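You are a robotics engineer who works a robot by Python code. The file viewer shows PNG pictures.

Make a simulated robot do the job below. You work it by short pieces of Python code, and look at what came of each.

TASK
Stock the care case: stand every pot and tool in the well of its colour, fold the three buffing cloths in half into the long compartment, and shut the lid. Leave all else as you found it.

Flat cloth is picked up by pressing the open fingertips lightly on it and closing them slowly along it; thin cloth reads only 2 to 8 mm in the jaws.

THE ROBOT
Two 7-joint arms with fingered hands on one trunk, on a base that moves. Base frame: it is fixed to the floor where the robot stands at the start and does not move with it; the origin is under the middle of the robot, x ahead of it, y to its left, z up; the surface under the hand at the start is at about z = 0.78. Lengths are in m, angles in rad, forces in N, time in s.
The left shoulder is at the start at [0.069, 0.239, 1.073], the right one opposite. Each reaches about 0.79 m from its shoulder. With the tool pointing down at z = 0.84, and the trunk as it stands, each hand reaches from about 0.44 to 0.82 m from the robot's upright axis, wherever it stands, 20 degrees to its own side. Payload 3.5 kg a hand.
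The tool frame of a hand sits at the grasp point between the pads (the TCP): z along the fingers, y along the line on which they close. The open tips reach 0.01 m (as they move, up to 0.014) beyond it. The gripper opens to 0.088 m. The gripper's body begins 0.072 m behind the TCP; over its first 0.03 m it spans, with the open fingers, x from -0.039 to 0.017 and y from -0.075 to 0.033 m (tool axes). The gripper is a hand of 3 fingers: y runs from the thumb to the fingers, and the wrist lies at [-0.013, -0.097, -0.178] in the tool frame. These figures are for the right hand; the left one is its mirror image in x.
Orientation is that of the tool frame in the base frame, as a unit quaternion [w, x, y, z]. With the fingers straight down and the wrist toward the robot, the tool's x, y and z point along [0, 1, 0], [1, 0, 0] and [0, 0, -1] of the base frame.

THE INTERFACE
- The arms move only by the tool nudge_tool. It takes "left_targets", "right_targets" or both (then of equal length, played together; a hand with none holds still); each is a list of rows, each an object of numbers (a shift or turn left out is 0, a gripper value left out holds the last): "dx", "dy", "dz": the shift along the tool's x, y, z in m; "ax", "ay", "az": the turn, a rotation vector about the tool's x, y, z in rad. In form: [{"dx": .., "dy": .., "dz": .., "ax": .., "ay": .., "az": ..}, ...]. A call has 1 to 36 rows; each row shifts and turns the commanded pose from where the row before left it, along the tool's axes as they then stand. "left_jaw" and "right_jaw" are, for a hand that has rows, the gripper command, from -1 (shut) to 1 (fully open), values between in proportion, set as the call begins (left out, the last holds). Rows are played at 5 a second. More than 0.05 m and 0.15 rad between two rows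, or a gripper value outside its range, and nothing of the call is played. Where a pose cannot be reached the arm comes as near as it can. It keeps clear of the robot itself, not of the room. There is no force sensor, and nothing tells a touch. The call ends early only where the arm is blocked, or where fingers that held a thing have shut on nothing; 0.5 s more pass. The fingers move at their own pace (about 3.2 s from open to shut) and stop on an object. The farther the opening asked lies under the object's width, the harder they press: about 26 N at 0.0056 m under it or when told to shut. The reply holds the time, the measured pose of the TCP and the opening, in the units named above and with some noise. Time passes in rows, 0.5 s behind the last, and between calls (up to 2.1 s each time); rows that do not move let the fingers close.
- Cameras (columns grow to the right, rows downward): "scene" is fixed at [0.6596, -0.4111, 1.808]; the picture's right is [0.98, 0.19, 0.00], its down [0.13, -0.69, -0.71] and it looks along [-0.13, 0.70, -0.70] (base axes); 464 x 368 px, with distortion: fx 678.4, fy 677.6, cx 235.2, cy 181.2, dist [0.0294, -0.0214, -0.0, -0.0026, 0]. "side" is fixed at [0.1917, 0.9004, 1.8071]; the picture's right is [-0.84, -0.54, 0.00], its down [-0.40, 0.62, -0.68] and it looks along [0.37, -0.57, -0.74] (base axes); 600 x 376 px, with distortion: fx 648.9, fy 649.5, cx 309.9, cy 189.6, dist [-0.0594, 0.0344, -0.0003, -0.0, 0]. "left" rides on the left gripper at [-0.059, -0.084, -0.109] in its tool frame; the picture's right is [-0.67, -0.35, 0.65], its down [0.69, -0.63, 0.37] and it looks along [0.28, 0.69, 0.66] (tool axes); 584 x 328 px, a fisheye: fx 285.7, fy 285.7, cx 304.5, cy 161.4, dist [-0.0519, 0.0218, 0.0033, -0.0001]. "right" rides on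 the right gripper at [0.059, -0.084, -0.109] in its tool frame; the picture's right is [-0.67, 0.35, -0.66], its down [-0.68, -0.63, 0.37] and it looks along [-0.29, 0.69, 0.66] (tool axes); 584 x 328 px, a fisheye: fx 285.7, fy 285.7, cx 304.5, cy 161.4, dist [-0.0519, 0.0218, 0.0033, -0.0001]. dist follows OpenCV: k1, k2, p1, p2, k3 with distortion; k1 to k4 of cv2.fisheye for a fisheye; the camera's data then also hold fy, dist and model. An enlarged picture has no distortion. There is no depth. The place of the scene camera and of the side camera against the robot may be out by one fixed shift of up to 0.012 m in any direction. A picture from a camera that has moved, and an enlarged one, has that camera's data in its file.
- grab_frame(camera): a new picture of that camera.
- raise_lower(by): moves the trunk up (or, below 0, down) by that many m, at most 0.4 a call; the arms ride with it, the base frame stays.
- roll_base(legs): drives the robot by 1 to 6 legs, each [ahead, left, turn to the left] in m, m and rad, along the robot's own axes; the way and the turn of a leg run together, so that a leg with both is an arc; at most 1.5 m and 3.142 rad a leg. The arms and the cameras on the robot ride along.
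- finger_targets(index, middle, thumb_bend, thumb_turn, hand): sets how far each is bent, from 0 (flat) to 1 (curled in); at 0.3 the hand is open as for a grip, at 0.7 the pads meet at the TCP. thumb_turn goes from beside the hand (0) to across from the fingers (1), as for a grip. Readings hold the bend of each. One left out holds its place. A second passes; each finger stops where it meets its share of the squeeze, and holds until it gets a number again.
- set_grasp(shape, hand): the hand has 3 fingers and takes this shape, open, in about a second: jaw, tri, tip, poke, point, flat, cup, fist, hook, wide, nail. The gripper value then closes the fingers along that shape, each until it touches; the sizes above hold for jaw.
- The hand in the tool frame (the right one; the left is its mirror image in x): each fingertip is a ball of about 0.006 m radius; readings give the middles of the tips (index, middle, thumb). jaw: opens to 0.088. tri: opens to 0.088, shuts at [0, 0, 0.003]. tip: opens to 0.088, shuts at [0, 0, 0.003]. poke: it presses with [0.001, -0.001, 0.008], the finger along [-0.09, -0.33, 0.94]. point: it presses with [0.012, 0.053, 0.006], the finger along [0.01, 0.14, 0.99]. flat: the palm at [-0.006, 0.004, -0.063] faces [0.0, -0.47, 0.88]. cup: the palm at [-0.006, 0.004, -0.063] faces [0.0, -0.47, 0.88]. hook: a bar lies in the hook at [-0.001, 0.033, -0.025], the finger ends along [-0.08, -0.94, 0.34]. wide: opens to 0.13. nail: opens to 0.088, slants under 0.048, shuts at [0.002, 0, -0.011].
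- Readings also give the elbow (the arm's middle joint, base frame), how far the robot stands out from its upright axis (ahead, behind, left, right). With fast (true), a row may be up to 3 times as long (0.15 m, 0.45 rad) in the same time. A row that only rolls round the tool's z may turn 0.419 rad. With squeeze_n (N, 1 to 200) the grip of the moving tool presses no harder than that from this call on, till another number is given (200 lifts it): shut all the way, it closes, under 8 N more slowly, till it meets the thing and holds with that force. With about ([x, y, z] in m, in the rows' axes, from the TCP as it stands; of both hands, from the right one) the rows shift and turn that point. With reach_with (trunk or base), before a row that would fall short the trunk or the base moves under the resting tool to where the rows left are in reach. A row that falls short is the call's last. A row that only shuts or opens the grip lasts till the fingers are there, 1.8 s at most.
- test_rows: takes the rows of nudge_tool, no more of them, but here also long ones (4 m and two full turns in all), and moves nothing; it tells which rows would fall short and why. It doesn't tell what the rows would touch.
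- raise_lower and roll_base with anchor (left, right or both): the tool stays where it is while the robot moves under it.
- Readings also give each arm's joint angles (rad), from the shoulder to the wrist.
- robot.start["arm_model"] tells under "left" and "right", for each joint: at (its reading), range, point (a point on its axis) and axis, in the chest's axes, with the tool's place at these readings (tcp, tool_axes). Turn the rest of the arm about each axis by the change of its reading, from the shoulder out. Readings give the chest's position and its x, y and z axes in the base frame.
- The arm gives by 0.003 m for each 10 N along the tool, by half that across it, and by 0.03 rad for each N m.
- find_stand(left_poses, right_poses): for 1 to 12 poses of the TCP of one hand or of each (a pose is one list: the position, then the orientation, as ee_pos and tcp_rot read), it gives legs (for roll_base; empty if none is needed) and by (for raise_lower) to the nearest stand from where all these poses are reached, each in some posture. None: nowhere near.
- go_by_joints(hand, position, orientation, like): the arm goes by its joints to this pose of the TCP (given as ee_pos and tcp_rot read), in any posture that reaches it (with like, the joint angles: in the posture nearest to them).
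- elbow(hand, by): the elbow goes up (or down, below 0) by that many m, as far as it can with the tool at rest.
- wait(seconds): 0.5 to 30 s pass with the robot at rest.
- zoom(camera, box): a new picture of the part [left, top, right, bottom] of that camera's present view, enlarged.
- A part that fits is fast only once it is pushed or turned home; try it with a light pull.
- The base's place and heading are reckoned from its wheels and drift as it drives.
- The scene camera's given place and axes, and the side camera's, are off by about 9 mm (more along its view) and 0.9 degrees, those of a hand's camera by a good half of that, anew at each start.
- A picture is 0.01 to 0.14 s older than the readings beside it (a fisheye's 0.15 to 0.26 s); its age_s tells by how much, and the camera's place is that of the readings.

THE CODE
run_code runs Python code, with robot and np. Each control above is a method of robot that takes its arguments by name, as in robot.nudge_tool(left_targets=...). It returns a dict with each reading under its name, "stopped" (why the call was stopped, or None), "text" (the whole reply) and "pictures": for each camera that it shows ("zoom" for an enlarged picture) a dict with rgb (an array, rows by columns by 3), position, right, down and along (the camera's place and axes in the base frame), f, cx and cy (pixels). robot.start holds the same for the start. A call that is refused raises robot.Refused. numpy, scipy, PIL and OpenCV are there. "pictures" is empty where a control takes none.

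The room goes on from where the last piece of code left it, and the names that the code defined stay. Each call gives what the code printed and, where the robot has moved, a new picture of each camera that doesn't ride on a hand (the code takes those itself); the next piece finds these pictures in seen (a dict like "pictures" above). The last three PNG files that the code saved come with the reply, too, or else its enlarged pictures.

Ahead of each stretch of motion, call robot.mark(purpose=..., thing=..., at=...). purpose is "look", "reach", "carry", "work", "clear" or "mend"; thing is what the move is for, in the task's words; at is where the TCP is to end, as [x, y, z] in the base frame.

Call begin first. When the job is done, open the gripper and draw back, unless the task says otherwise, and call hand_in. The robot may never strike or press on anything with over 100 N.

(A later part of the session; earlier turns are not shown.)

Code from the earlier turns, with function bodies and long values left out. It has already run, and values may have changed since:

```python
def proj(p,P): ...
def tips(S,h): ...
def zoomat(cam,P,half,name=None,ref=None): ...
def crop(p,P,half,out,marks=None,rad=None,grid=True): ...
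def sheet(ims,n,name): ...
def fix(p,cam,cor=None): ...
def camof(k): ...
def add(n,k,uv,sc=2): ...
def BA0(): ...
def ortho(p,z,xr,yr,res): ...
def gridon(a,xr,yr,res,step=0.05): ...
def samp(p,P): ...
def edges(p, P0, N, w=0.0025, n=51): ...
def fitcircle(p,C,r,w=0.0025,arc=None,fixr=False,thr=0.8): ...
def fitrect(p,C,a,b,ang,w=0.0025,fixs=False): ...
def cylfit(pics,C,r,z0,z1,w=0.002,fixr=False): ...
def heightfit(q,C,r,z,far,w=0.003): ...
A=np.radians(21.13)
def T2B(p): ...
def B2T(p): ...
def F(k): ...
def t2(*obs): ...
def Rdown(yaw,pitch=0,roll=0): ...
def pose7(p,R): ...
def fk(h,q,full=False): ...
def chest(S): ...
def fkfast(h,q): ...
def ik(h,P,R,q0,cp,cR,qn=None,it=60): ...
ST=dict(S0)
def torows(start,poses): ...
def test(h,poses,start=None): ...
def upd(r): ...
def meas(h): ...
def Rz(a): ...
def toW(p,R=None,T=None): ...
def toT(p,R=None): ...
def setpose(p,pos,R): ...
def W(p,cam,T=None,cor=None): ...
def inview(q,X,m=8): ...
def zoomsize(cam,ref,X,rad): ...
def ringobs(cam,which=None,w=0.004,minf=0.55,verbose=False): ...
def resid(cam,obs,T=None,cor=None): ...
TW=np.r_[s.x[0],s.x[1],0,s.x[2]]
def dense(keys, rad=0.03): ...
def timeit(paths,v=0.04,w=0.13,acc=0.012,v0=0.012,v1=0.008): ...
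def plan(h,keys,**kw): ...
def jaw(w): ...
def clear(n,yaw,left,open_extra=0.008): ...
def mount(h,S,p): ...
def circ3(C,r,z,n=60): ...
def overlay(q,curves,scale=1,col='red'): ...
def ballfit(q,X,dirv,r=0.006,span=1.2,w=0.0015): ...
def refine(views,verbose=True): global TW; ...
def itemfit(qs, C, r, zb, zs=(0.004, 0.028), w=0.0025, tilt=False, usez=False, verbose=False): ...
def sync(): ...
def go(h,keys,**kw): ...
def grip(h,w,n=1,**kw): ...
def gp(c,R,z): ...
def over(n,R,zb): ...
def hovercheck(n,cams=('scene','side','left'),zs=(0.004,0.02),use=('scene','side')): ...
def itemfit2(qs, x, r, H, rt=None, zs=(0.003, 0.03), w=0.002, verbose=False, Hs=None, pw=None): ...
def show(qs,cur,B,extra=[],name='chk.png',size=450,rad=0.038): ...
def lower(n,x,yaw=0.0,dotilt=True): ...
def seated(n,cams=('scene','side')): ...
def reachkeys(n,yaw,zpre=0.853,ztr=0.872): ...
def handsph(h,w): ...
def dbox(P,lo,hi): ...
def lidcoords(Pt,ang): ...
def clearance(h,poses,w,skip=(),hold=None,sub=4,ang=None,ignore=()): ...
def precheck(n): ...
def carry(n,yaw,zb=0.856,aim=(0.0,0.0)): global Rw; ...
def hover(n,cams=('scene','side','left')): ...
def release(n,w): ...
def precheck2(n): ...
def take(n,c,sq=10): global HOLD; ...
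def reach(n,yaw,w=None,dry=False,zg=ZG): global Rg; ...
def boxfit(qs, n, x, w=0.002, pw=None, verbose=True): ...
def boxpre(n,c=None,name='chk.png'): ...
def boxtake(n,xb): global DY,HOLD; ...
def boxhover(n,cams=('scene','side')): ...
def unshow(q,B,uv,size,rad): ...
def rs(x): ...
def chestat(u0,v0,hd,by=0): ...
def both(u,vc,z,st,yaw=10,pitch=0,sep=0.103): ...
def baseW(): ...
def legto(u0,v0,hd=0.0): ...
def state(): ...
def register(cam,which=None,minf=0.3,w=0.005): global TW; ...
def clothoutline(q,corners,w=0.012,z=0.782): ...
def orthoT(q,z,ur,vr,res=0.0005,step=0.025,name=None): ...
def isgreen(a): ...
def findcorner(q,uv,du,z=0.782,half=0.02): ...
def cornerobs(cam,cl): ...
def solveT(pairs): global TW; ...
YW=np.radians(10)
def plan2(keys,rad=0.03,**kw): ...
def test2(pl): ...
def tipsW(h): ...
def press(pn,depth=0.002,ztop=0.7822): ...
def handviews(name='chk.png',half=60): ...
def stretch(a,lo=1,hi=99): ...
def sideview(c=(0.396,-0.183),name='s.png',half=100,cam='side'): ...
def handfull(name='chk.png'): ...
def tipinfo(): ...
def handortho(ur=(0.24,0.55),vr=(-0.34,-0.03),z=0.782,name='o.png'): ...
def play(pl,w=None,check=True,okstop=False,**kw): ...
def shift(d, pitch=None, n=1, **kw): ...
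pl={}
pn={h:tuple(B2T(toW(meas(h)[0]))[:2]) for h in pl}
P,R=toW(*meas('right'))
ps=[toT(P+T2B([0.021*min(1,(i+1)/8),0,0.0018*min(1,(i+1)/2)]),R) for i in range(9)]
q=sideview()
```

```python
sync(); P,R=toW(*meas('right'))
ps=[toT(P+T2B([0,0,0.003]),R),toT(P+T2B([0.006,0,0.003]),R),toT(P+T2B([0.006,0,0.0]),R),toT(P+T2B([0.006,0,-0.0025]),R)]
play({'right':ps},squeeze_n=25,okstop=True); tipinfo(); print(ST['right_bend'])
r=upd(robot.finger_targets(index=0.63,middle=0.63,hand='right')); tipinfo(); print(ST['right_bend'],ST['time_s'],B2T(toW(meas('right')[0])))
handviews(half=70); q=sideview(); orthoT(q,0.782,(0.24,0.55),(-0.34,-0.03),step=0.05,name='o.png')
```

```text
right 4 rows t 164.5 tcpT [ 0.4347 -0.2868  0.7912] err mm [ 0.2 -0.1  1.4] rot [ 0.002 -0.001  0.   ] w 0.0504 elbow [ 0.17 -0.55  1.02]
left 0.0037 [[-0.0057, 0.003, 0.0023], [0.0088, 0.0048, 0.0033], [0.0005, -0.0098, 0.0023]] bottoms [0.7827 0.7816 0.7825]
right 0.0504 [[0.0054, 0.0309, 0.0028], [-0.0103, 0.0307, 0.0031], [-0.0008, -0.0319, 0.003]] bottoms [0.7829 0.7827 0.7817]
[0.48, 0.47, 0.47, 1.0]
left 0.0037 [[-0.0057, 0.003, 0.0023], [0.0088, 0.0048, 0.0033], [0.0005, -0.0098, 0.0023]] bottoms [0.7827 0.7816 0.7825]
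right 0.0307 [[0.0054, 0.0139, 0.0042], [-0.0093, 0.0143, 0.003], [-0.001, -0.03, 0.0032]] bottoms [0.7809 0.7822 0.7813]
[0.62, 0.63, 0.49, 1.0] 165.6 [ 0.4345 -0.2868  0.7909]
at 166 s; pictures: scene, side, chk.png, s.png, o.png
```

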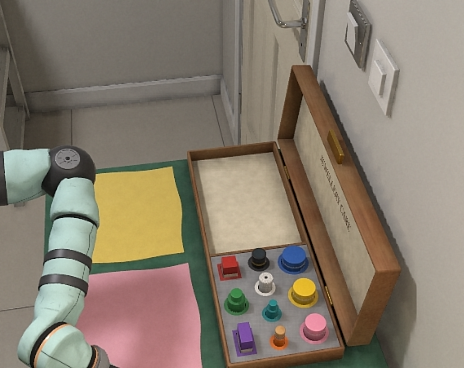

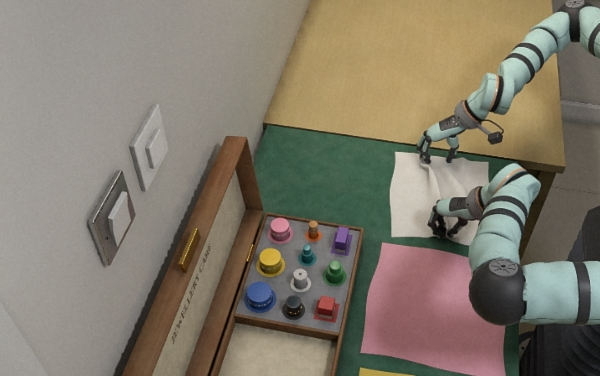

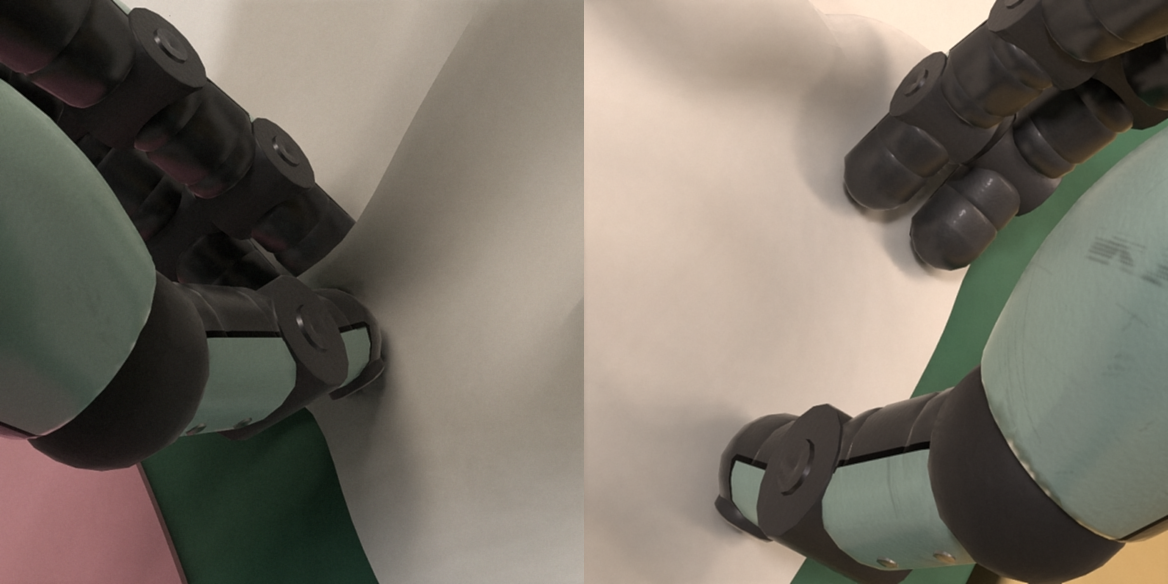

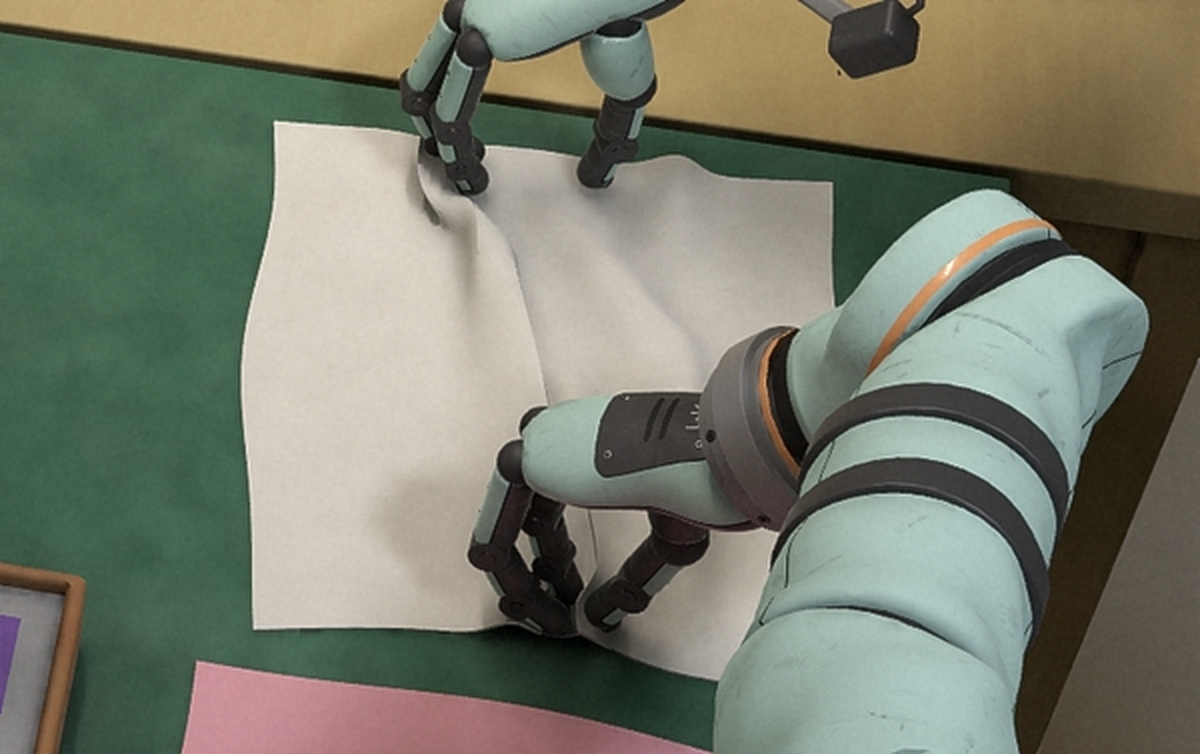

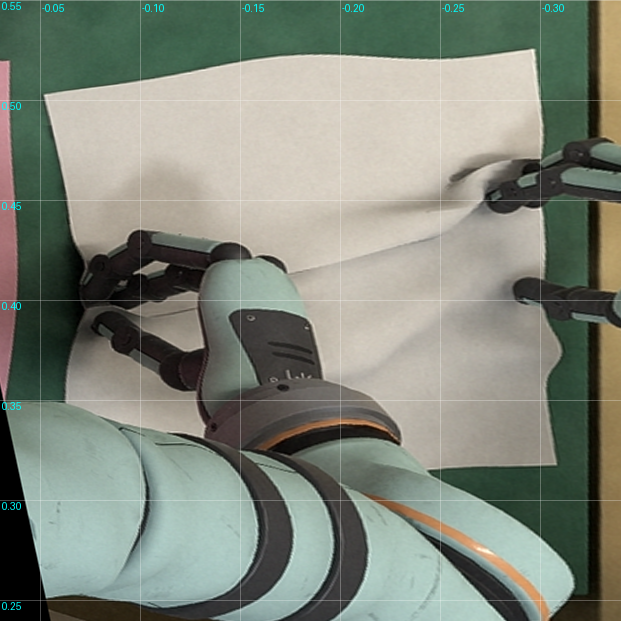

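```python
sync(); P,R=toW(*meas('right')); R=Rdown(A+YW,0.0); z=0.7902
keys=[(P+T2B([0,0,0.021]),R,0.006),(T2B([0.474,-0.283,0.812]),R,0.01),(T2B([0.474,-0.283,z]),R)]
play({'right':plan('right',keys,v=0.02,v1=0.004)},okstop=True); tipinfo(); print(ST['right_bend'])
r=upd(robot.finger_targets(index=0.28,middle=0.28,hand='right')); tipinfo(); print(ST['right_bend'],ST['time_s'],B2T(toW(meas('right')[0])))
q=sideview(); orthoT(q,0.782,(0.27,0.58),(-0.34,-0.03),step=0.05,name='o.png')
```

```text
right 5 rows t 166.9 tcpT [ 0.4747 -0.2833  0.7906] err mm [ 0.7 -0.   0.4] rot [ 0.001  0.002 -0.004] w 0.0301 elbow [ 0.2  -0.53  1.01]
left 0.0037 [[-0.0057, 0.003, 0.0023], [0.0088, 0.0048, 0.0033], [0.0005, -0.0098, 0.0023]] bottoms [0.7827 0.7816 0.7825]
right 0.0301 [[0.0044, 0.0143, 0.0042], [-0.0093, 0.0143, 0.003], [-0.001, -0.03, 0.0032]] bottoms [0.7804 0.7816 0.7814]
[0.63, 0.63, 0.5, 1.0]
left 0.0037 [[-0.0057, 0.003, 0.0023], [0.0088, 0.0048, 0.0033], [0.0005, -0.0098, 0.0023]] bottoms [0.7827 0.7816 0.7825]
right 0.0657 [[0.005, 0.0497, 0.0016], [-0.009, 0.0368, 0.0044], [-0.001, -0.03, 0.0032]] bottoms [0.7846 0.7818 0.7827]
[0.3, 0.42, 0.46, 1.0] 168.2 [ 0.4735 -0.283   0.792 ]
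at 169 s; pictures: scene, side, s.png, o.png
```

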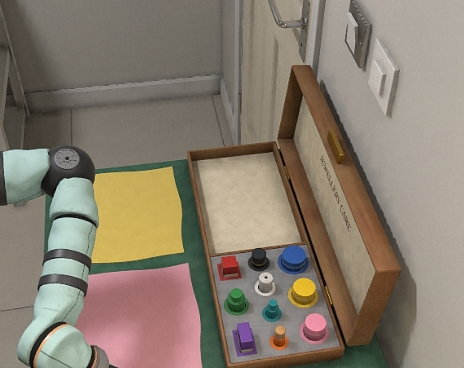

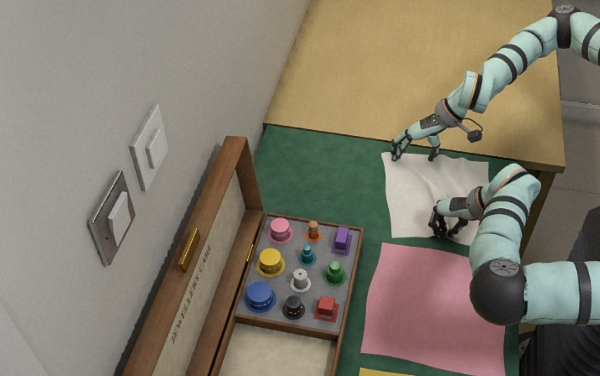

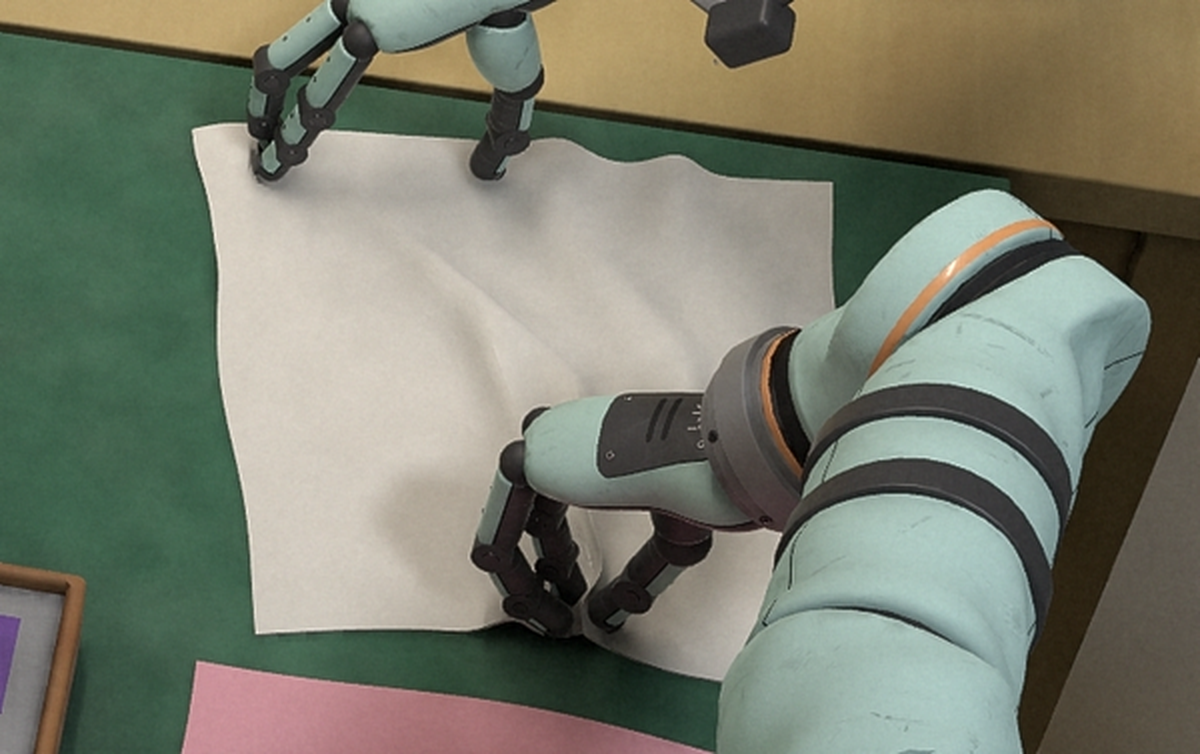

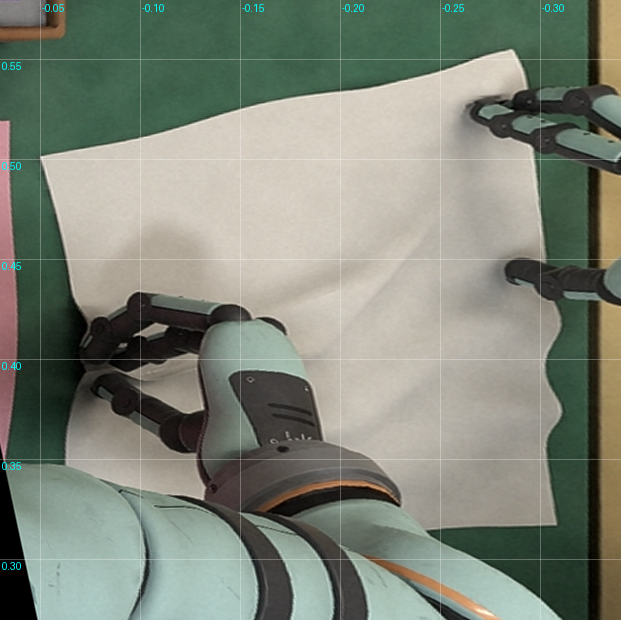

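```python
sync(); P,R=toW(*meas('right')); R=Rdown(A+YW,0.008); z=0.7898
keys=[(P+T2B([0,0,0.016]),R,0.006),(T2B([0.429,-0.282,0.810]),R,0.01),(T2B([0.429,-0.282,z]),R)]
play({'right':plan('right',keys,v=0.02,v1=0.004)},w=0.068,okstop=True); tipinfo(); print(ST['right_bend'])
r=upd(robot.finger_targets(index=0.63,middle=0.63,hand='right')); tipinfo(); print(ST['right_bend'],ST['time_s'],B2T(toW(meas('right')[0])))
handviews(half=70); q=sideview(); orthoT(q,0.782,(0.27,0.58),(-0.34,-0.03),step=0.05,name='o.png')
```

```text
right 5 rows t 170.1 tcpT [ 0.4294 -0.2816  0.79  ] err mm [0.2 0.5 0.2] rot [0.002 0.001 0.002] w 0.0673 elbow [ 0.17 -0.55  1.02]
left 0.0037 [[-0.0057, 0.003, 0.0023], [0.0098, 0.0038, 0.0031], [-0.0002, -0.0108, 0.0022]] bottoms [0.7827 0.7818 0.7826]
right 0.0673 [[0.0054, 0.0399, 0.0022], [-0.009, 0.0397, 0.0024], [-0.0003, -0.0414, 0.0023]] bottoms [0.7821 0.7819 0.7814]
[0.39, 0.4, 0.4, 0.99]
left 0.0037 [[-0.0057, 0.003, 0.0023], [0.0098, 0.0038, 0.0031], [-0.0002, -0.0108, 0.0022]] bottoms [0.7826 0.7817 0.7826]
right 0.0394 [[0.005, 0.0141, 0.0041], [-0.0101, 0.0294, 0.0046], [0.001, -0.0408, 0.0018]] bottoms [0.782  0.7817 0.7833]
[0.63, 0.48, 0.41, 0.98] 171.4 [ 0.4318 -0.2806  0.7918]
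at 172 s; pictures: scene, side, chk.png, s.png, o.png
```

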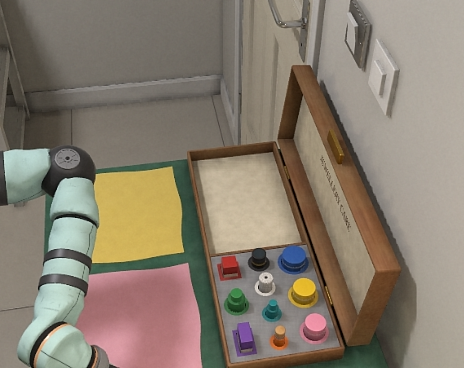

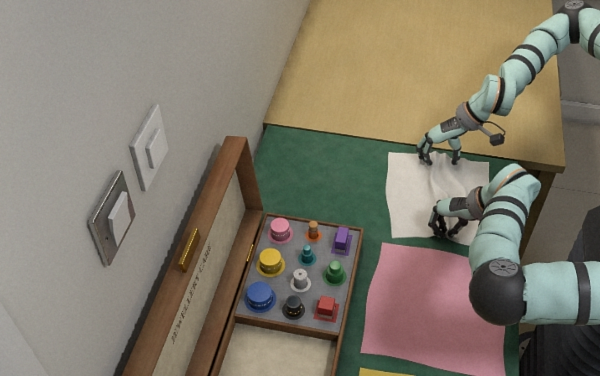

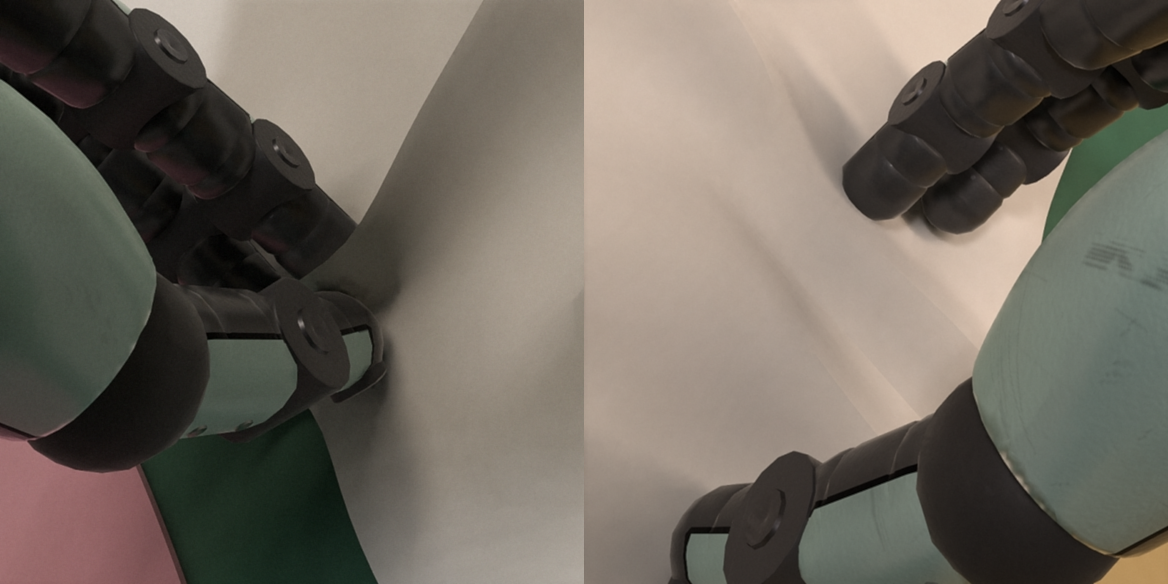

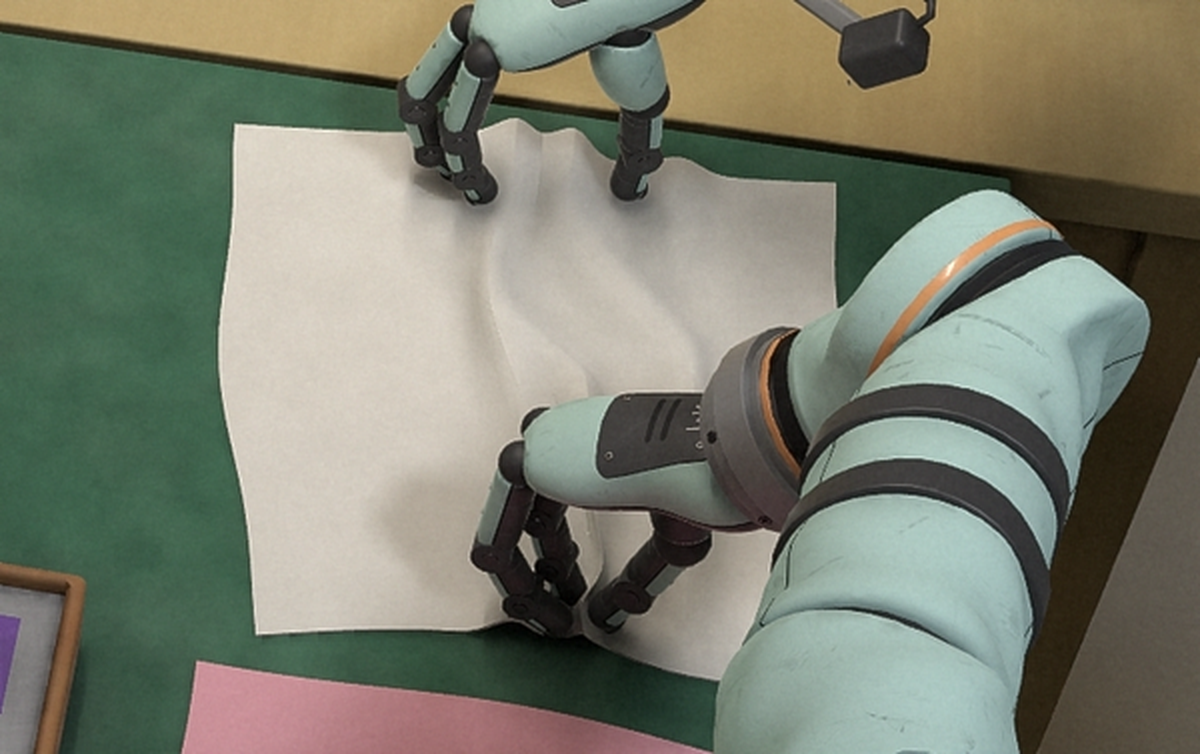

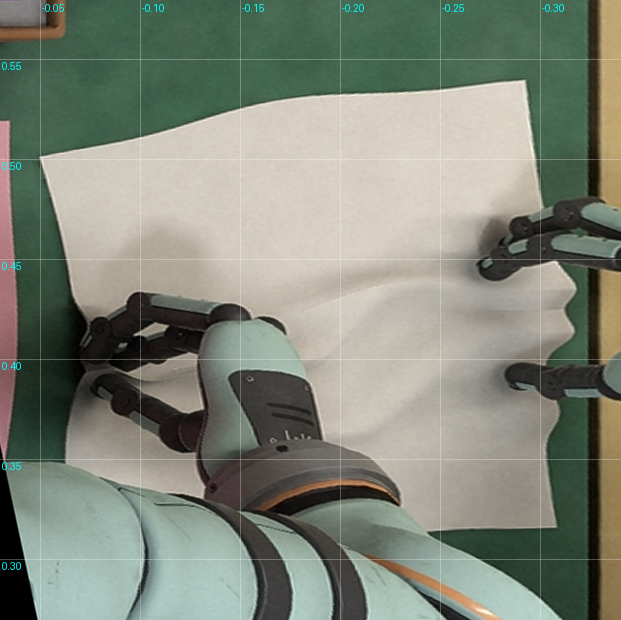

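```python
sync(); P,R=toW(*meas('right'))
shift({'right':[0.0,0,0.0026]},{'right':0.02},okstop=True); tipinfo()
grip('right',0.002,squeeze_n=15,okstop=True); tipinfo(); print(ST['right_bend'])
handviews(half=70); q=sideview(); orthoT(q,0.782,(0.27,0.58),(-0.34,-0.03),step=0.05,name='o.png')
```

```text
right 1 rows t 172.6 tcpT [ 0.4296 -0.2823  0.7908] err mm [-1.4 -2.4 -3.6] rot [-0.007  0.015 -0.007] w 0.0389 elbow [ 0.17 -0.55  1.02]
left 0.0037 [[-0.0057, 0.003, 0.0023], [0.0098, 0.0038, 0.0031], [-0.0002, -0.0108, 0.0022]] bottoms [0.7825 0.7817 0.7826]
right 0.0389 [[0.0048, 0.0137, 0.0031], [-0.0092, 0.0143, 0.0047], [0.0014, -0.0407, 0.0017]] bottoms [0.782  0.7804 0.7823]
right 1 rows t 175.0 tcpT [ 0.4296 -0.282   0.7902] err mm [-0.2  0.3 -0.6] rot [-0.    -0.     0.003] w 0.0045 elbow [ 0.17 -0.55  1.02]
left 0.0037 [[-0.0057, 0.003, 0.0023], [0.0098, 0.0038, 0.0031], [-0.0002, -0.0108, 0.0022]] bottoms [0.7825 0.7817 0.7826]
right 0.0045 [[0.0023, 0.0015, 0.0018], [-0.0094, 0.0015, 0.0016], [-0.001, -0.0129, 0.0007]] bottoms [0.7825 0.7826 0.7832]
[0.71, 0.72, 0.63, 1.0]
at 175 s; pictures: scene, side, chk.png, s.png, o.png
```

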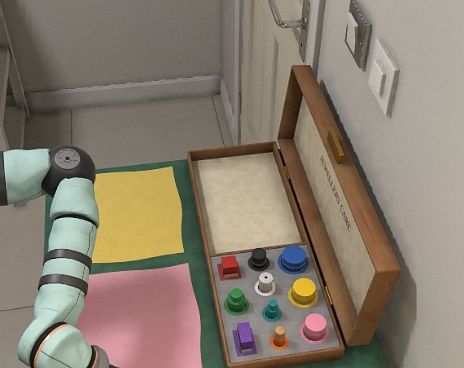

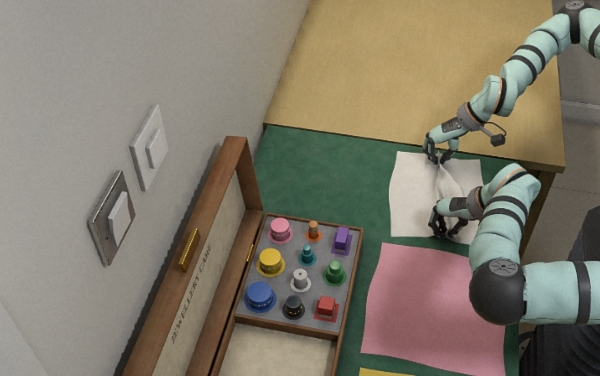

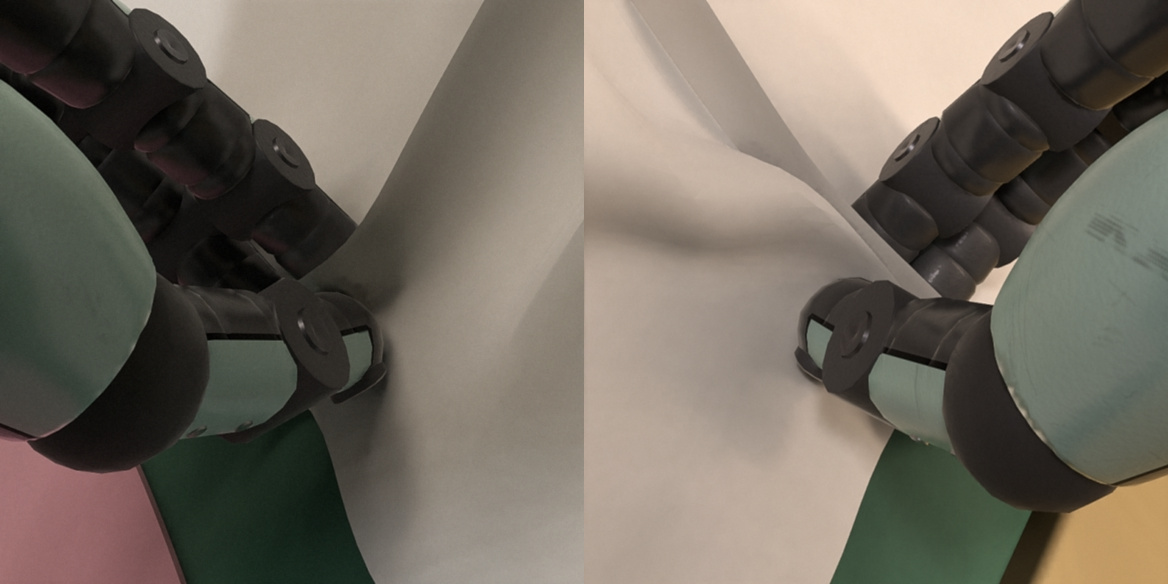

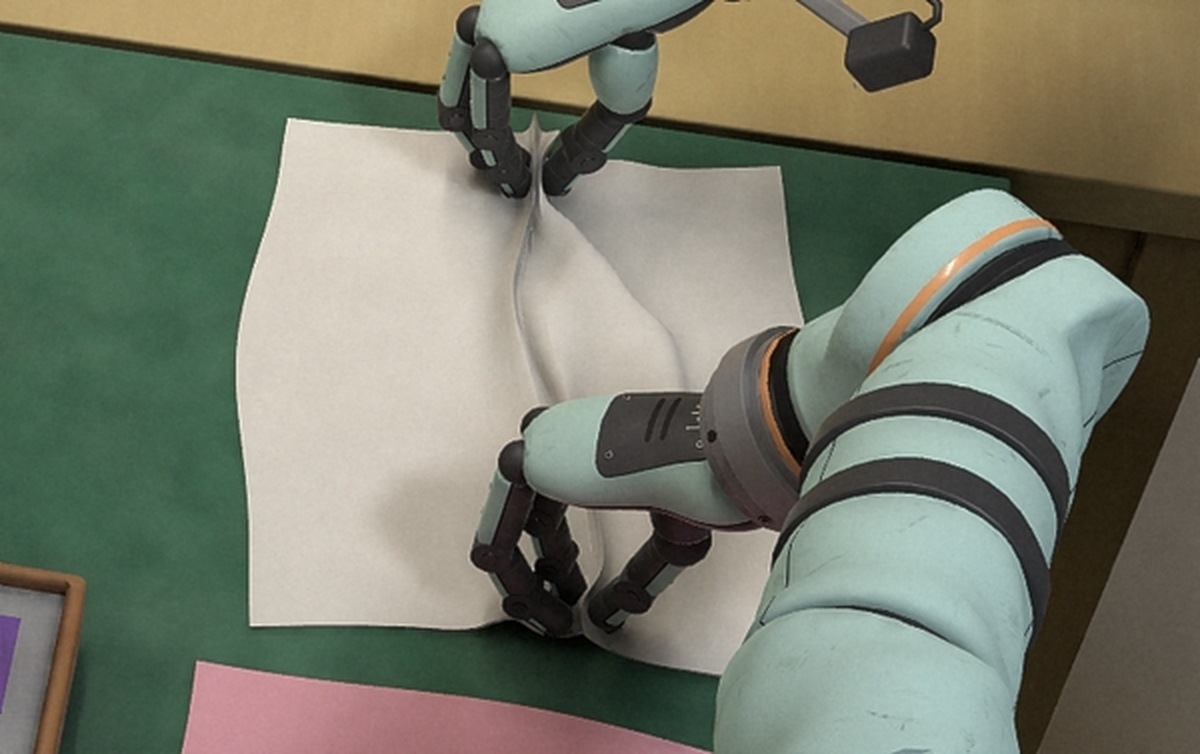

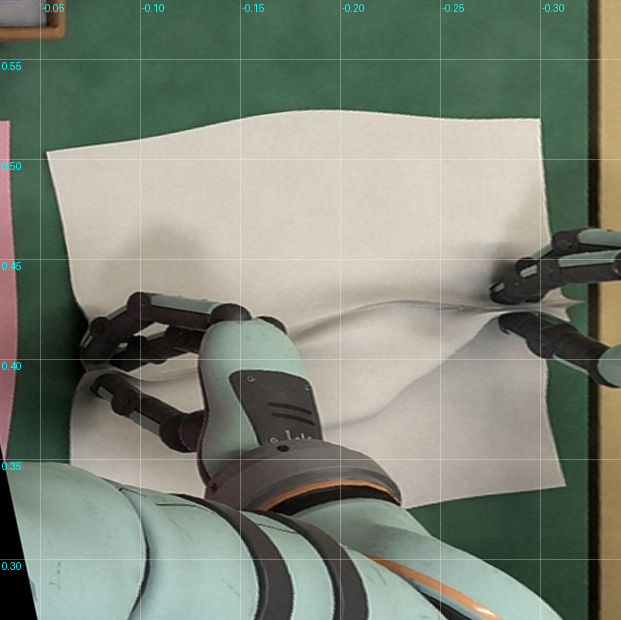

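```python
robot.mark(purpose='work',thing='white buffing cloth',at=[float(v) for v in toT(T2B([0.411,-0.085,0.91]))])
sync()
RCc={'left':Rdown(A-YW,0.0),'right':Rdown(A+YW,0.0)}
keys={'left':[(T2B([0.400,-0.0845,0.82]),RCc['left'],0.01),(T2B([0.408,-0.083,0.91]),RCc['left'])],'right':[(T2B([0.427,-0.282,0.82]),RCc['right'],0.01),(T2B([0.414,-0.283,0.91]),RCc['right'])]}
pl=plan2(keys,v=0.016,v0=0.004,acc=0.004,v1=0.006); play(pl,okstop=True); tipinfo()
handfull(); q=sideview()
```

```text
left 10 rows t 177.5 tcpT [ 0.4081 -0.083   0.909 ] err mm [ 0.1  0.1 -1. ] rot [-0.002 -0.006 -0.001] w 0.0037 elbow [0.33 0.23 1.12]
right 10 rows t 177.5 tcpT [ 0.4138 -0.2827  0.9101] err mm [-0.3  0.2  0.1] rot [0.001 0.002 0.002] w 0.0 elbow [ 0.17 -0.56  1.09]
left 0.0037 [[-0.0057, 0.003, 0.0023], [0.0098, 0.0038, 0.0031], [-0.0002, -0.0108, 0.0022]] bottoms [0.9008 0.8999 0.9008]
right 0.0 [[0.0064, 0.0005, 0.0026], [-0.0087, -0.0009, 0.0026], [0.0003, -0.0139, 0.003]] bottoms [0.9015 0.9015 0.9011]
at 179 s; pictures: scene, side, chk.png, s.png
```

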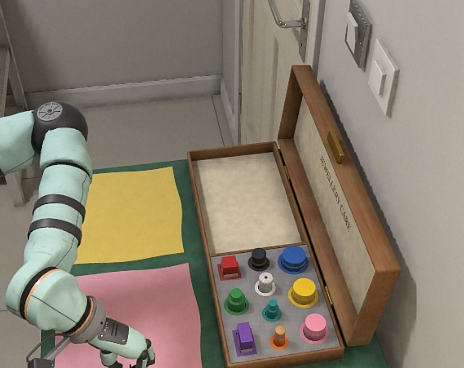

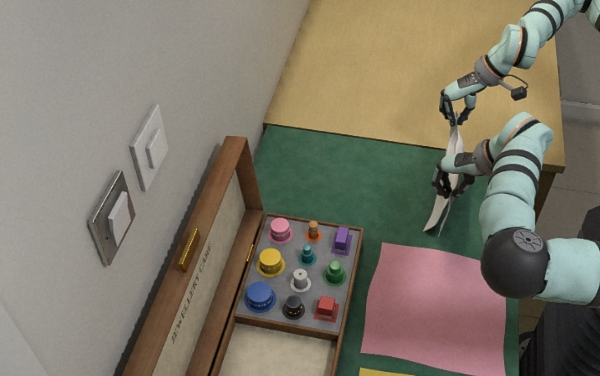

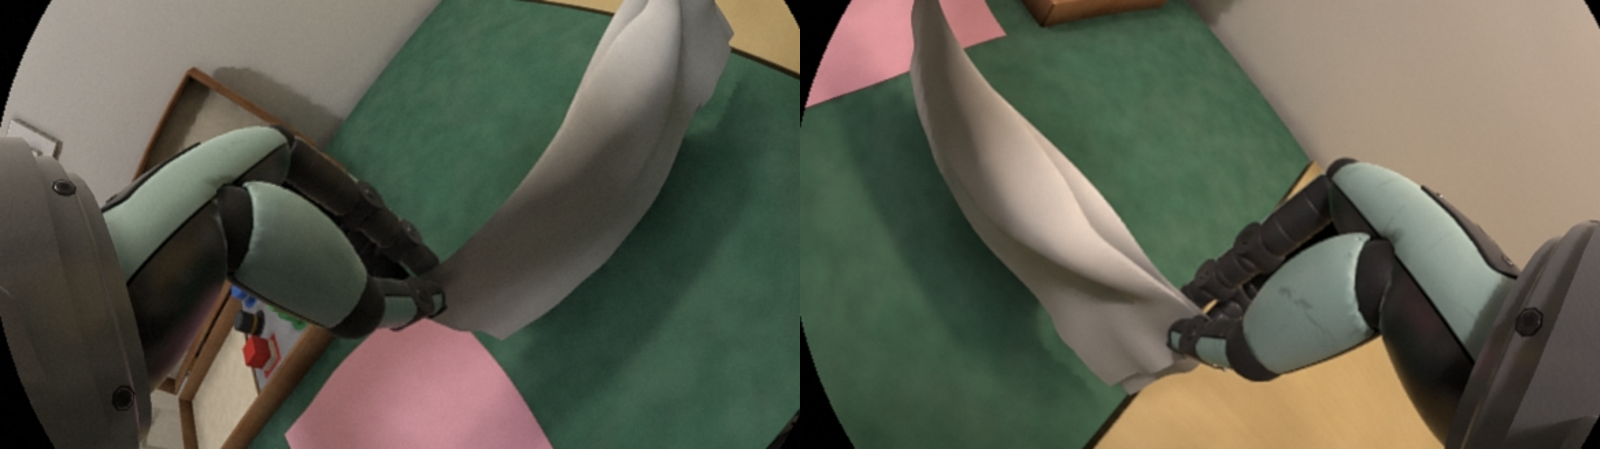

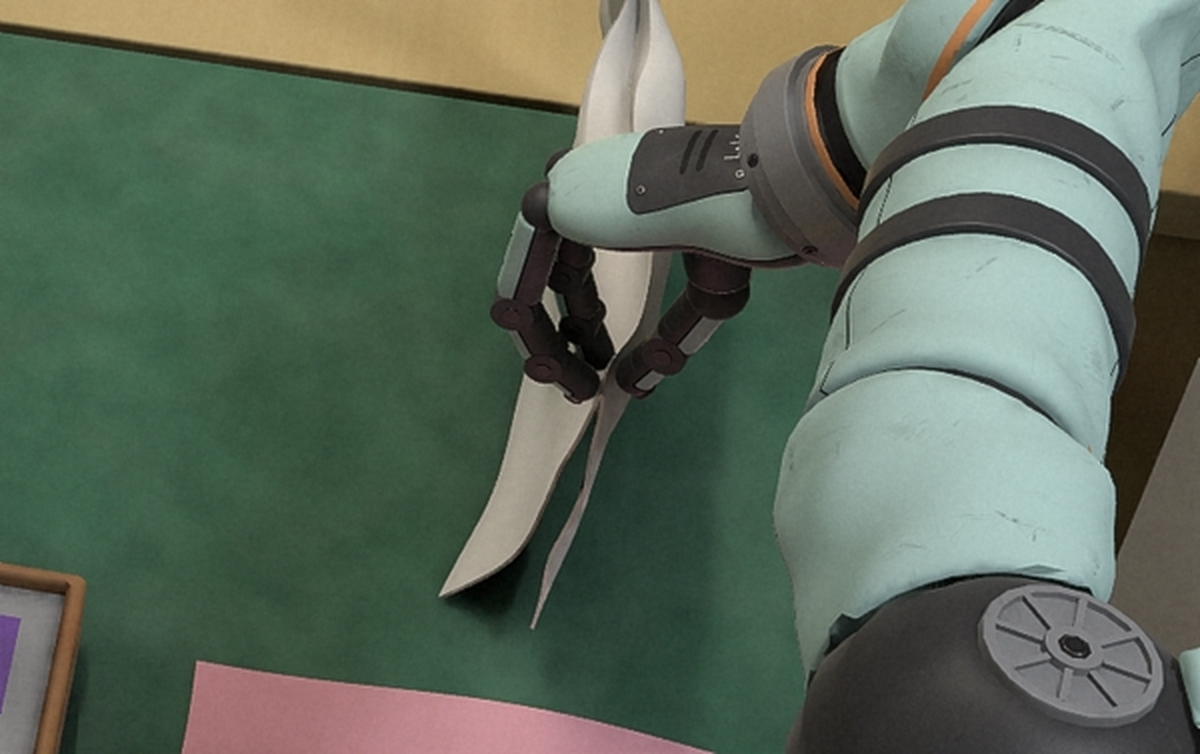

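```python
robot.mark(purpose='carry',thing='white buffing cloth',at=[float(v) for v in toT(T2B([0.715,0.448,0.80]))])
def robotpose(h,ahead,left,z,pitch=0.0):
    p,hd=baseW(); s=1 if h=='left' else -1
    return p*[1,1,0]+Rz(hd)@[ahead,left,0]+[0,0,z],Rdown(hd-s*YW,pitch)
sync(); keys={}
for h,s in(('left',1),('right',-1)):
    P,R=toW(*meas(h)); keys[h]=[(P+[0,0,0.045],R,0.035),robotpose(h,0.485,s*0.1005,0.965)]
pl=plan2(keys,v=0.028,v0=0.008,acc=0.006,v1=0.008); play(pl,okstop=True); tipinfo()
if ST['left_width']<0.01:
    leg=legto(-0.01,0.348); print(leg); r=upd(robot.roll_base(legs=[leg])); state(); tipinfo()
handfull(); q=sideview((0.56,0.35),cam='scene',half=130)
```

```text
left 8 rows t 181.5 tcpT [0.4167 0.0375 0.9659] err mm [ 0.9 -0.2  0.9] rot [0.003 0.003 0.003] w 0.0037 elbow [0.28 0.35 1.15]
right 8 rows t 181.5 tcpT [ 0.4117 -0.1632  0.9638] err mm [ 0.6 -0.1 -1.2] rot [-0.004  0.     0.   ] w 0.0 elbow [ 0.27 -0.47  1.11]
left 0.0037 [[-0.0057, 0.003, 0.0023], [0.0098, 0.0038, 0.0031], [-0.0002, -0.0108, 0.0022]] bottoms [0.9576 0.9568 0.9577]
right 0.0 [[0.0064, 0.0005, 0.0026], [-0.0087, -0.0009, 0.0026], [0.0003, -0.0139, 0.003]] bottoms [0.9552 0.9553 0.9549]
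[0.05662978298931415, 0.39966267841491177, 0.02338116494190562]
base [-0.0171  0.3539] 0.0016 chest 1.0756 t 184.2
left [0.4701 0.4523 0.9665] yaw -9.8 w 0.0037 q [1.812, 1.129, -1.255, 2.238, 1.674, -1.674, 1.911] el [0.326 0.766 1.153]
right [0.47   0.2519 0.9637] yaw 10.1 w 0.0 q [1.625, 1.093, -1.044, 2.243, 1.703, -1.843, 1.916] el [ 0.332 -0.057  1.112]
left 0.0037 [[-0.0057, 0.003, 0.0023], [0.0098, 0.0038, 0.0031], [-0.0002, -0.0108, 0.0022]] bottoms [0.9582 0.9575 0.9583]
right 0.0 [[0.0064, 0.0005, 0.0026], [-0.0087, -0.0009, 0.0026], [0.0003, -0.0139, 0.003]] bottoms [0.9551 0.9551 0.9548]
at 185 s; pictures: scene, side, chk.png, s.png
```

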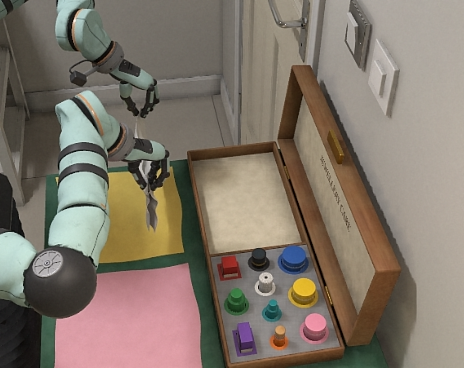

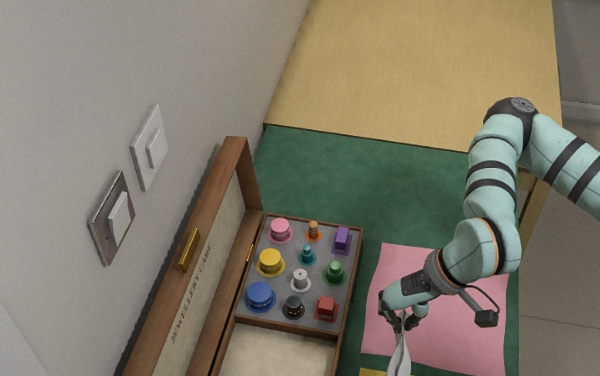

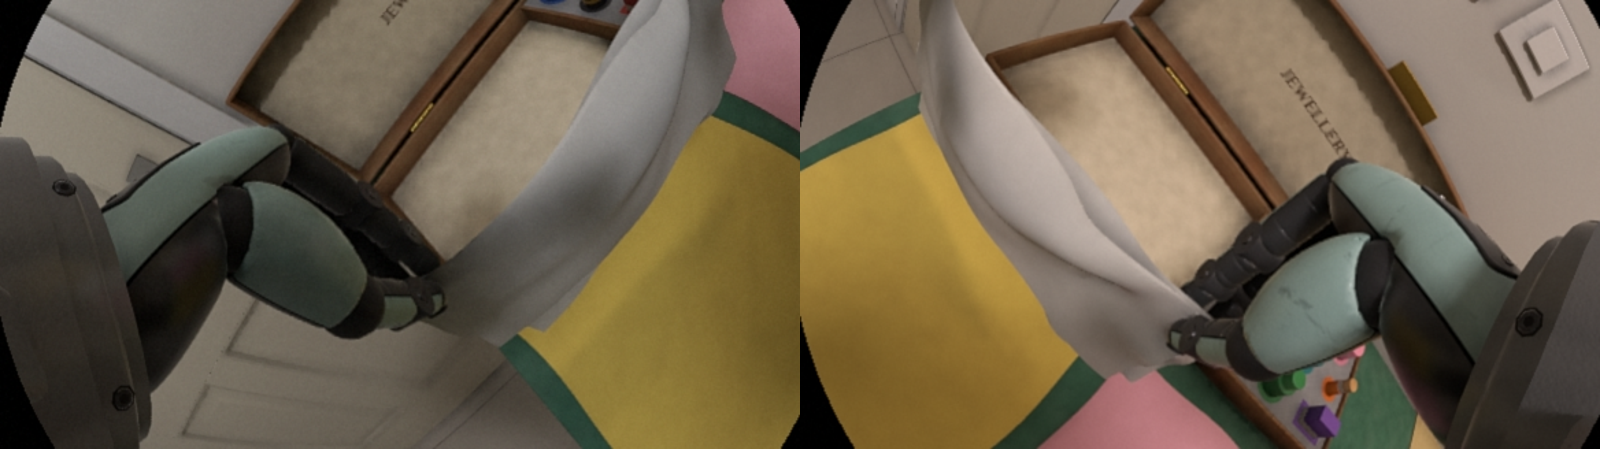

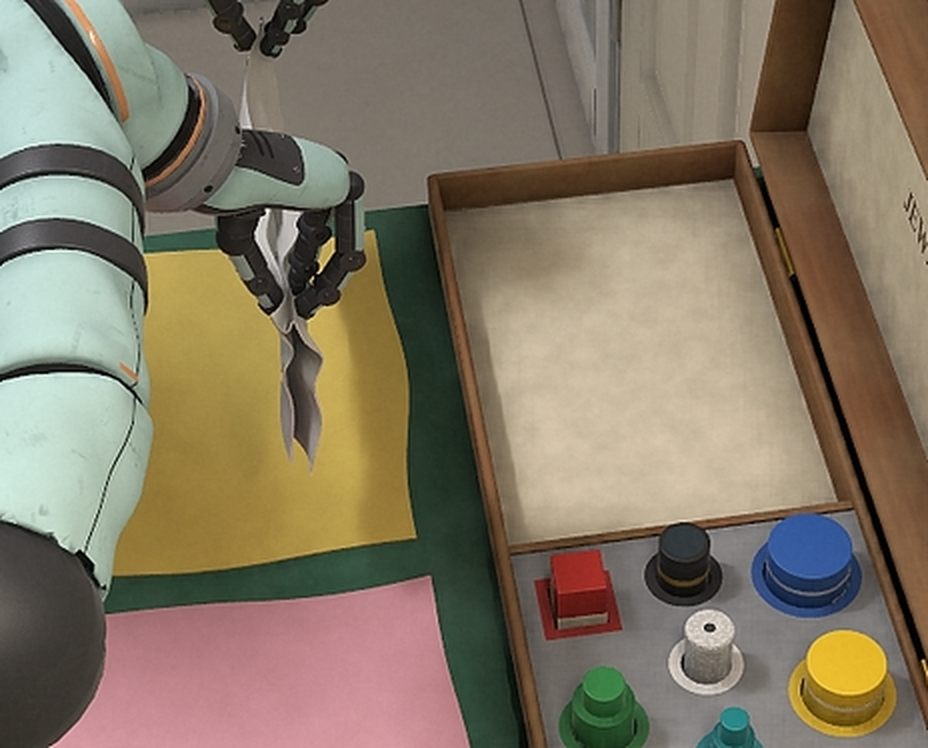

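```python
ZC=0.7865
def lineobs(cam,a,b,nrm,w=0.006,z=ZC,n=12):
    P=T2B(np.c_[np.linspace(a,b,n),np.full(n,z)]); N=T2B([*nrm,0]); ref=W(robot.grab_frame(camera=cam)['pictures'][cam],cam); mid=P.mean(0)
    if not inview(ref,mid,10): return None
    p=zoomsize(cam,ref,mid,np.linalg.norm(P[0]-P[-1])*0.6); q=W(p,cam); off,g=edges(q,P,np.tile(N,(n,1)),w,n=81); m=g>0.6
    return {k:v for k,v in p.items() if k!='rgb'},proj(q,P+off[:,None]*N)[m],off[m],g[m]
for nm,cam,a,b,nr in[('far','scene',(0.751,0.24),(0.751,0.48),(1,0)),('left','scene',(0.60,0.493),(0.74,0.493),(0,1)),('div','side',(0.59,0.204),(0.73,0.204),(0,1)),
   ('far','right',(0.751,0.36),(0.751,0.48),(1,0)),('left','right',(0.62,0.493),(0.74,0.493),(0,1)),('far','left',(0.751,0.22),(0.751,0.34),(1,0)),('far','left',(0.751,0.36),(0.751,0.48),(1,0)),('div','left',(0.64,0.204),(0.74,0.204),(0,1))]:
    o=lineobs(cam,a,b,nr,w=0.012)
    print(nm,cam,None if o is None else (o[2]*1e3).round(1))
for cam,c,nm in(('scene',[0.47,0.25,0.90],'s.png'),):
    ref=W(robot.grab_frame(camera=cam)['pictures'][cam],cam); q=W(zoomat(cam,T2B(c),55,ref=ref),cam)
    overlay(q,[T2B(np.c_[np.full(14,0.468),np.full(14,0.228),np.arange(0.83,0.965,0.01)])],2).save(nm)
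```

```text
far scene [ 0.1  0.2  0.2  0.1  0.   0.1 -0.  -0.1  0.  -0.1 -0.1 -0.1]
left scene [1.4 1.4 1.3 1.4 1.3 1.2 1.1 1.3 1.3 1.1 1.2 1.1]
div side [0.6 0.6 0.9 0.6 0.6 0.6 0.7 0.6 0.6 0.6 0.6 0.7]
far right [-1.3 -1.3 -1.2 -1.2 -1.2 -1.1 -1.1 -1.  -1.1 -1.  -1.1 -1. ]
left right [-1.5 -1.6 -1.7 -1.8 -1.8 -1.8 -1.8 -1.9 -2.  -2.  -2.1 -2.2]
far left [0.2 0.2 0.1 0.2 0.2 0.2 0.3 0.2 0.2 0.2 0.2 0.2]
far left [0.2 0.2 0.3 0.2 0.3 0.2 0.3 0.4 0.3 0.2 0.3 0.3]
div left [-1.6 -1.6 -1.8 -1.7 -1.8 -1.8 -1.8 -1.8 -1.9 -2.  -2.1 -2.1]
at 185 s; pictures: s.png
```

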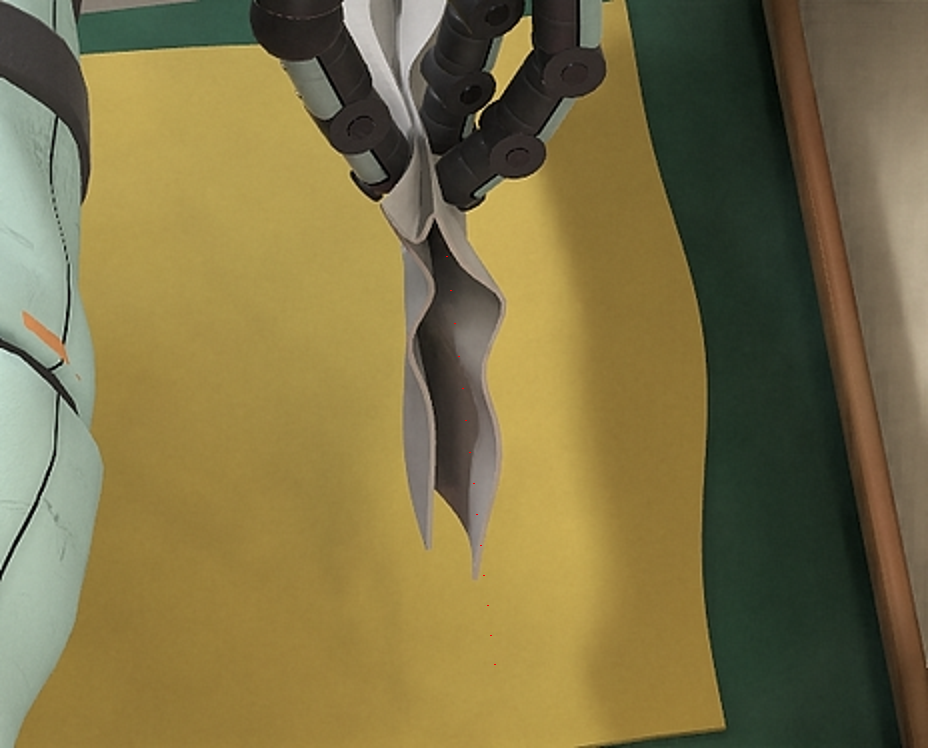

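```python
TW[:3]+=T2B([0.0005,0.0028,0])
def laykeys(vc,sep,uf,zf,prof=((0.545,0.922),(0.60,0.885),(0.665,0.845))):
    keys={}
    for h,s in(('left',1),('right',-1)):
        v=vc+s*sep; pit=np.radians([2,5,8,10])
        keys[h]=[(T2B([u,v,z]),Rdown(A-s*YW,p),0.03) for (u,z),p in zip(list(prof)+[(uf,zf)],pit)]
    return keys
keys=laykeys(0.347,0.1003,0.712,0.803); pl=plan2(keys,v=0.014,v0=0.008,acc=0.004,v1=0.006); print(len(pl['left']),test2(pl).split('\n')[0])
for h in pl: print(clearance(h,pl[h],0.025))
robot.mark(purpose='carry',thing='white buffing cloth',at=[float(v) for v in pl['left'][-1][0]])
play(pl,okstop=True); tipinfo()
def compview(z=0.79):
    q=sideview((0.66,0.35),cam='scene',half=85); orthoT(q,z,(0.53,0.78),(0.18,0.52),res=0.0004,step=0.05,name='o.png'); return q
handfull(); q=compview()
```

```text
22 every row is in reach
[('back', 8), ('table', 9), ('lidrear', 17), ('left', 26)]
[('back', 8), ('table', 9), ('lidrear', 17), ('block', 28)]
left 22 rows t 189.5 tcpT [0.7121 0.4485 0.8028] err mm [-0.3  1.2 -0.2] rot [-0.003  0.001 -0.003] w 0.0037 elbow [0.37 0.67 1.02]
right 22 rows t 189.5 tcpT [0.7124 0.2478 0.8034] err mm [-0.   1.2  0.4] rot [-0.001 -0.001 -0.   ] w 0.0 elbow [0.36 0.03 0.99]
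left 0.0037 [[-0.0057, 0.003, 0.0023], [0.0098, 0.0038, 0.0031], [-0.0002, -0.0108, 0.0022]] bottoms [0.7951 0.7944 0.7928]
right 0.0 [[0.0064, 0.0005, 0.0026], [-0.0094, -0.0013, 0.0034], [0.0003, -0.0139, 0.003]] bottoms [0.7949 0.7939 0.792 ]
at 189 s; pictures: scene, side, chk.png, s.png, o.png
```

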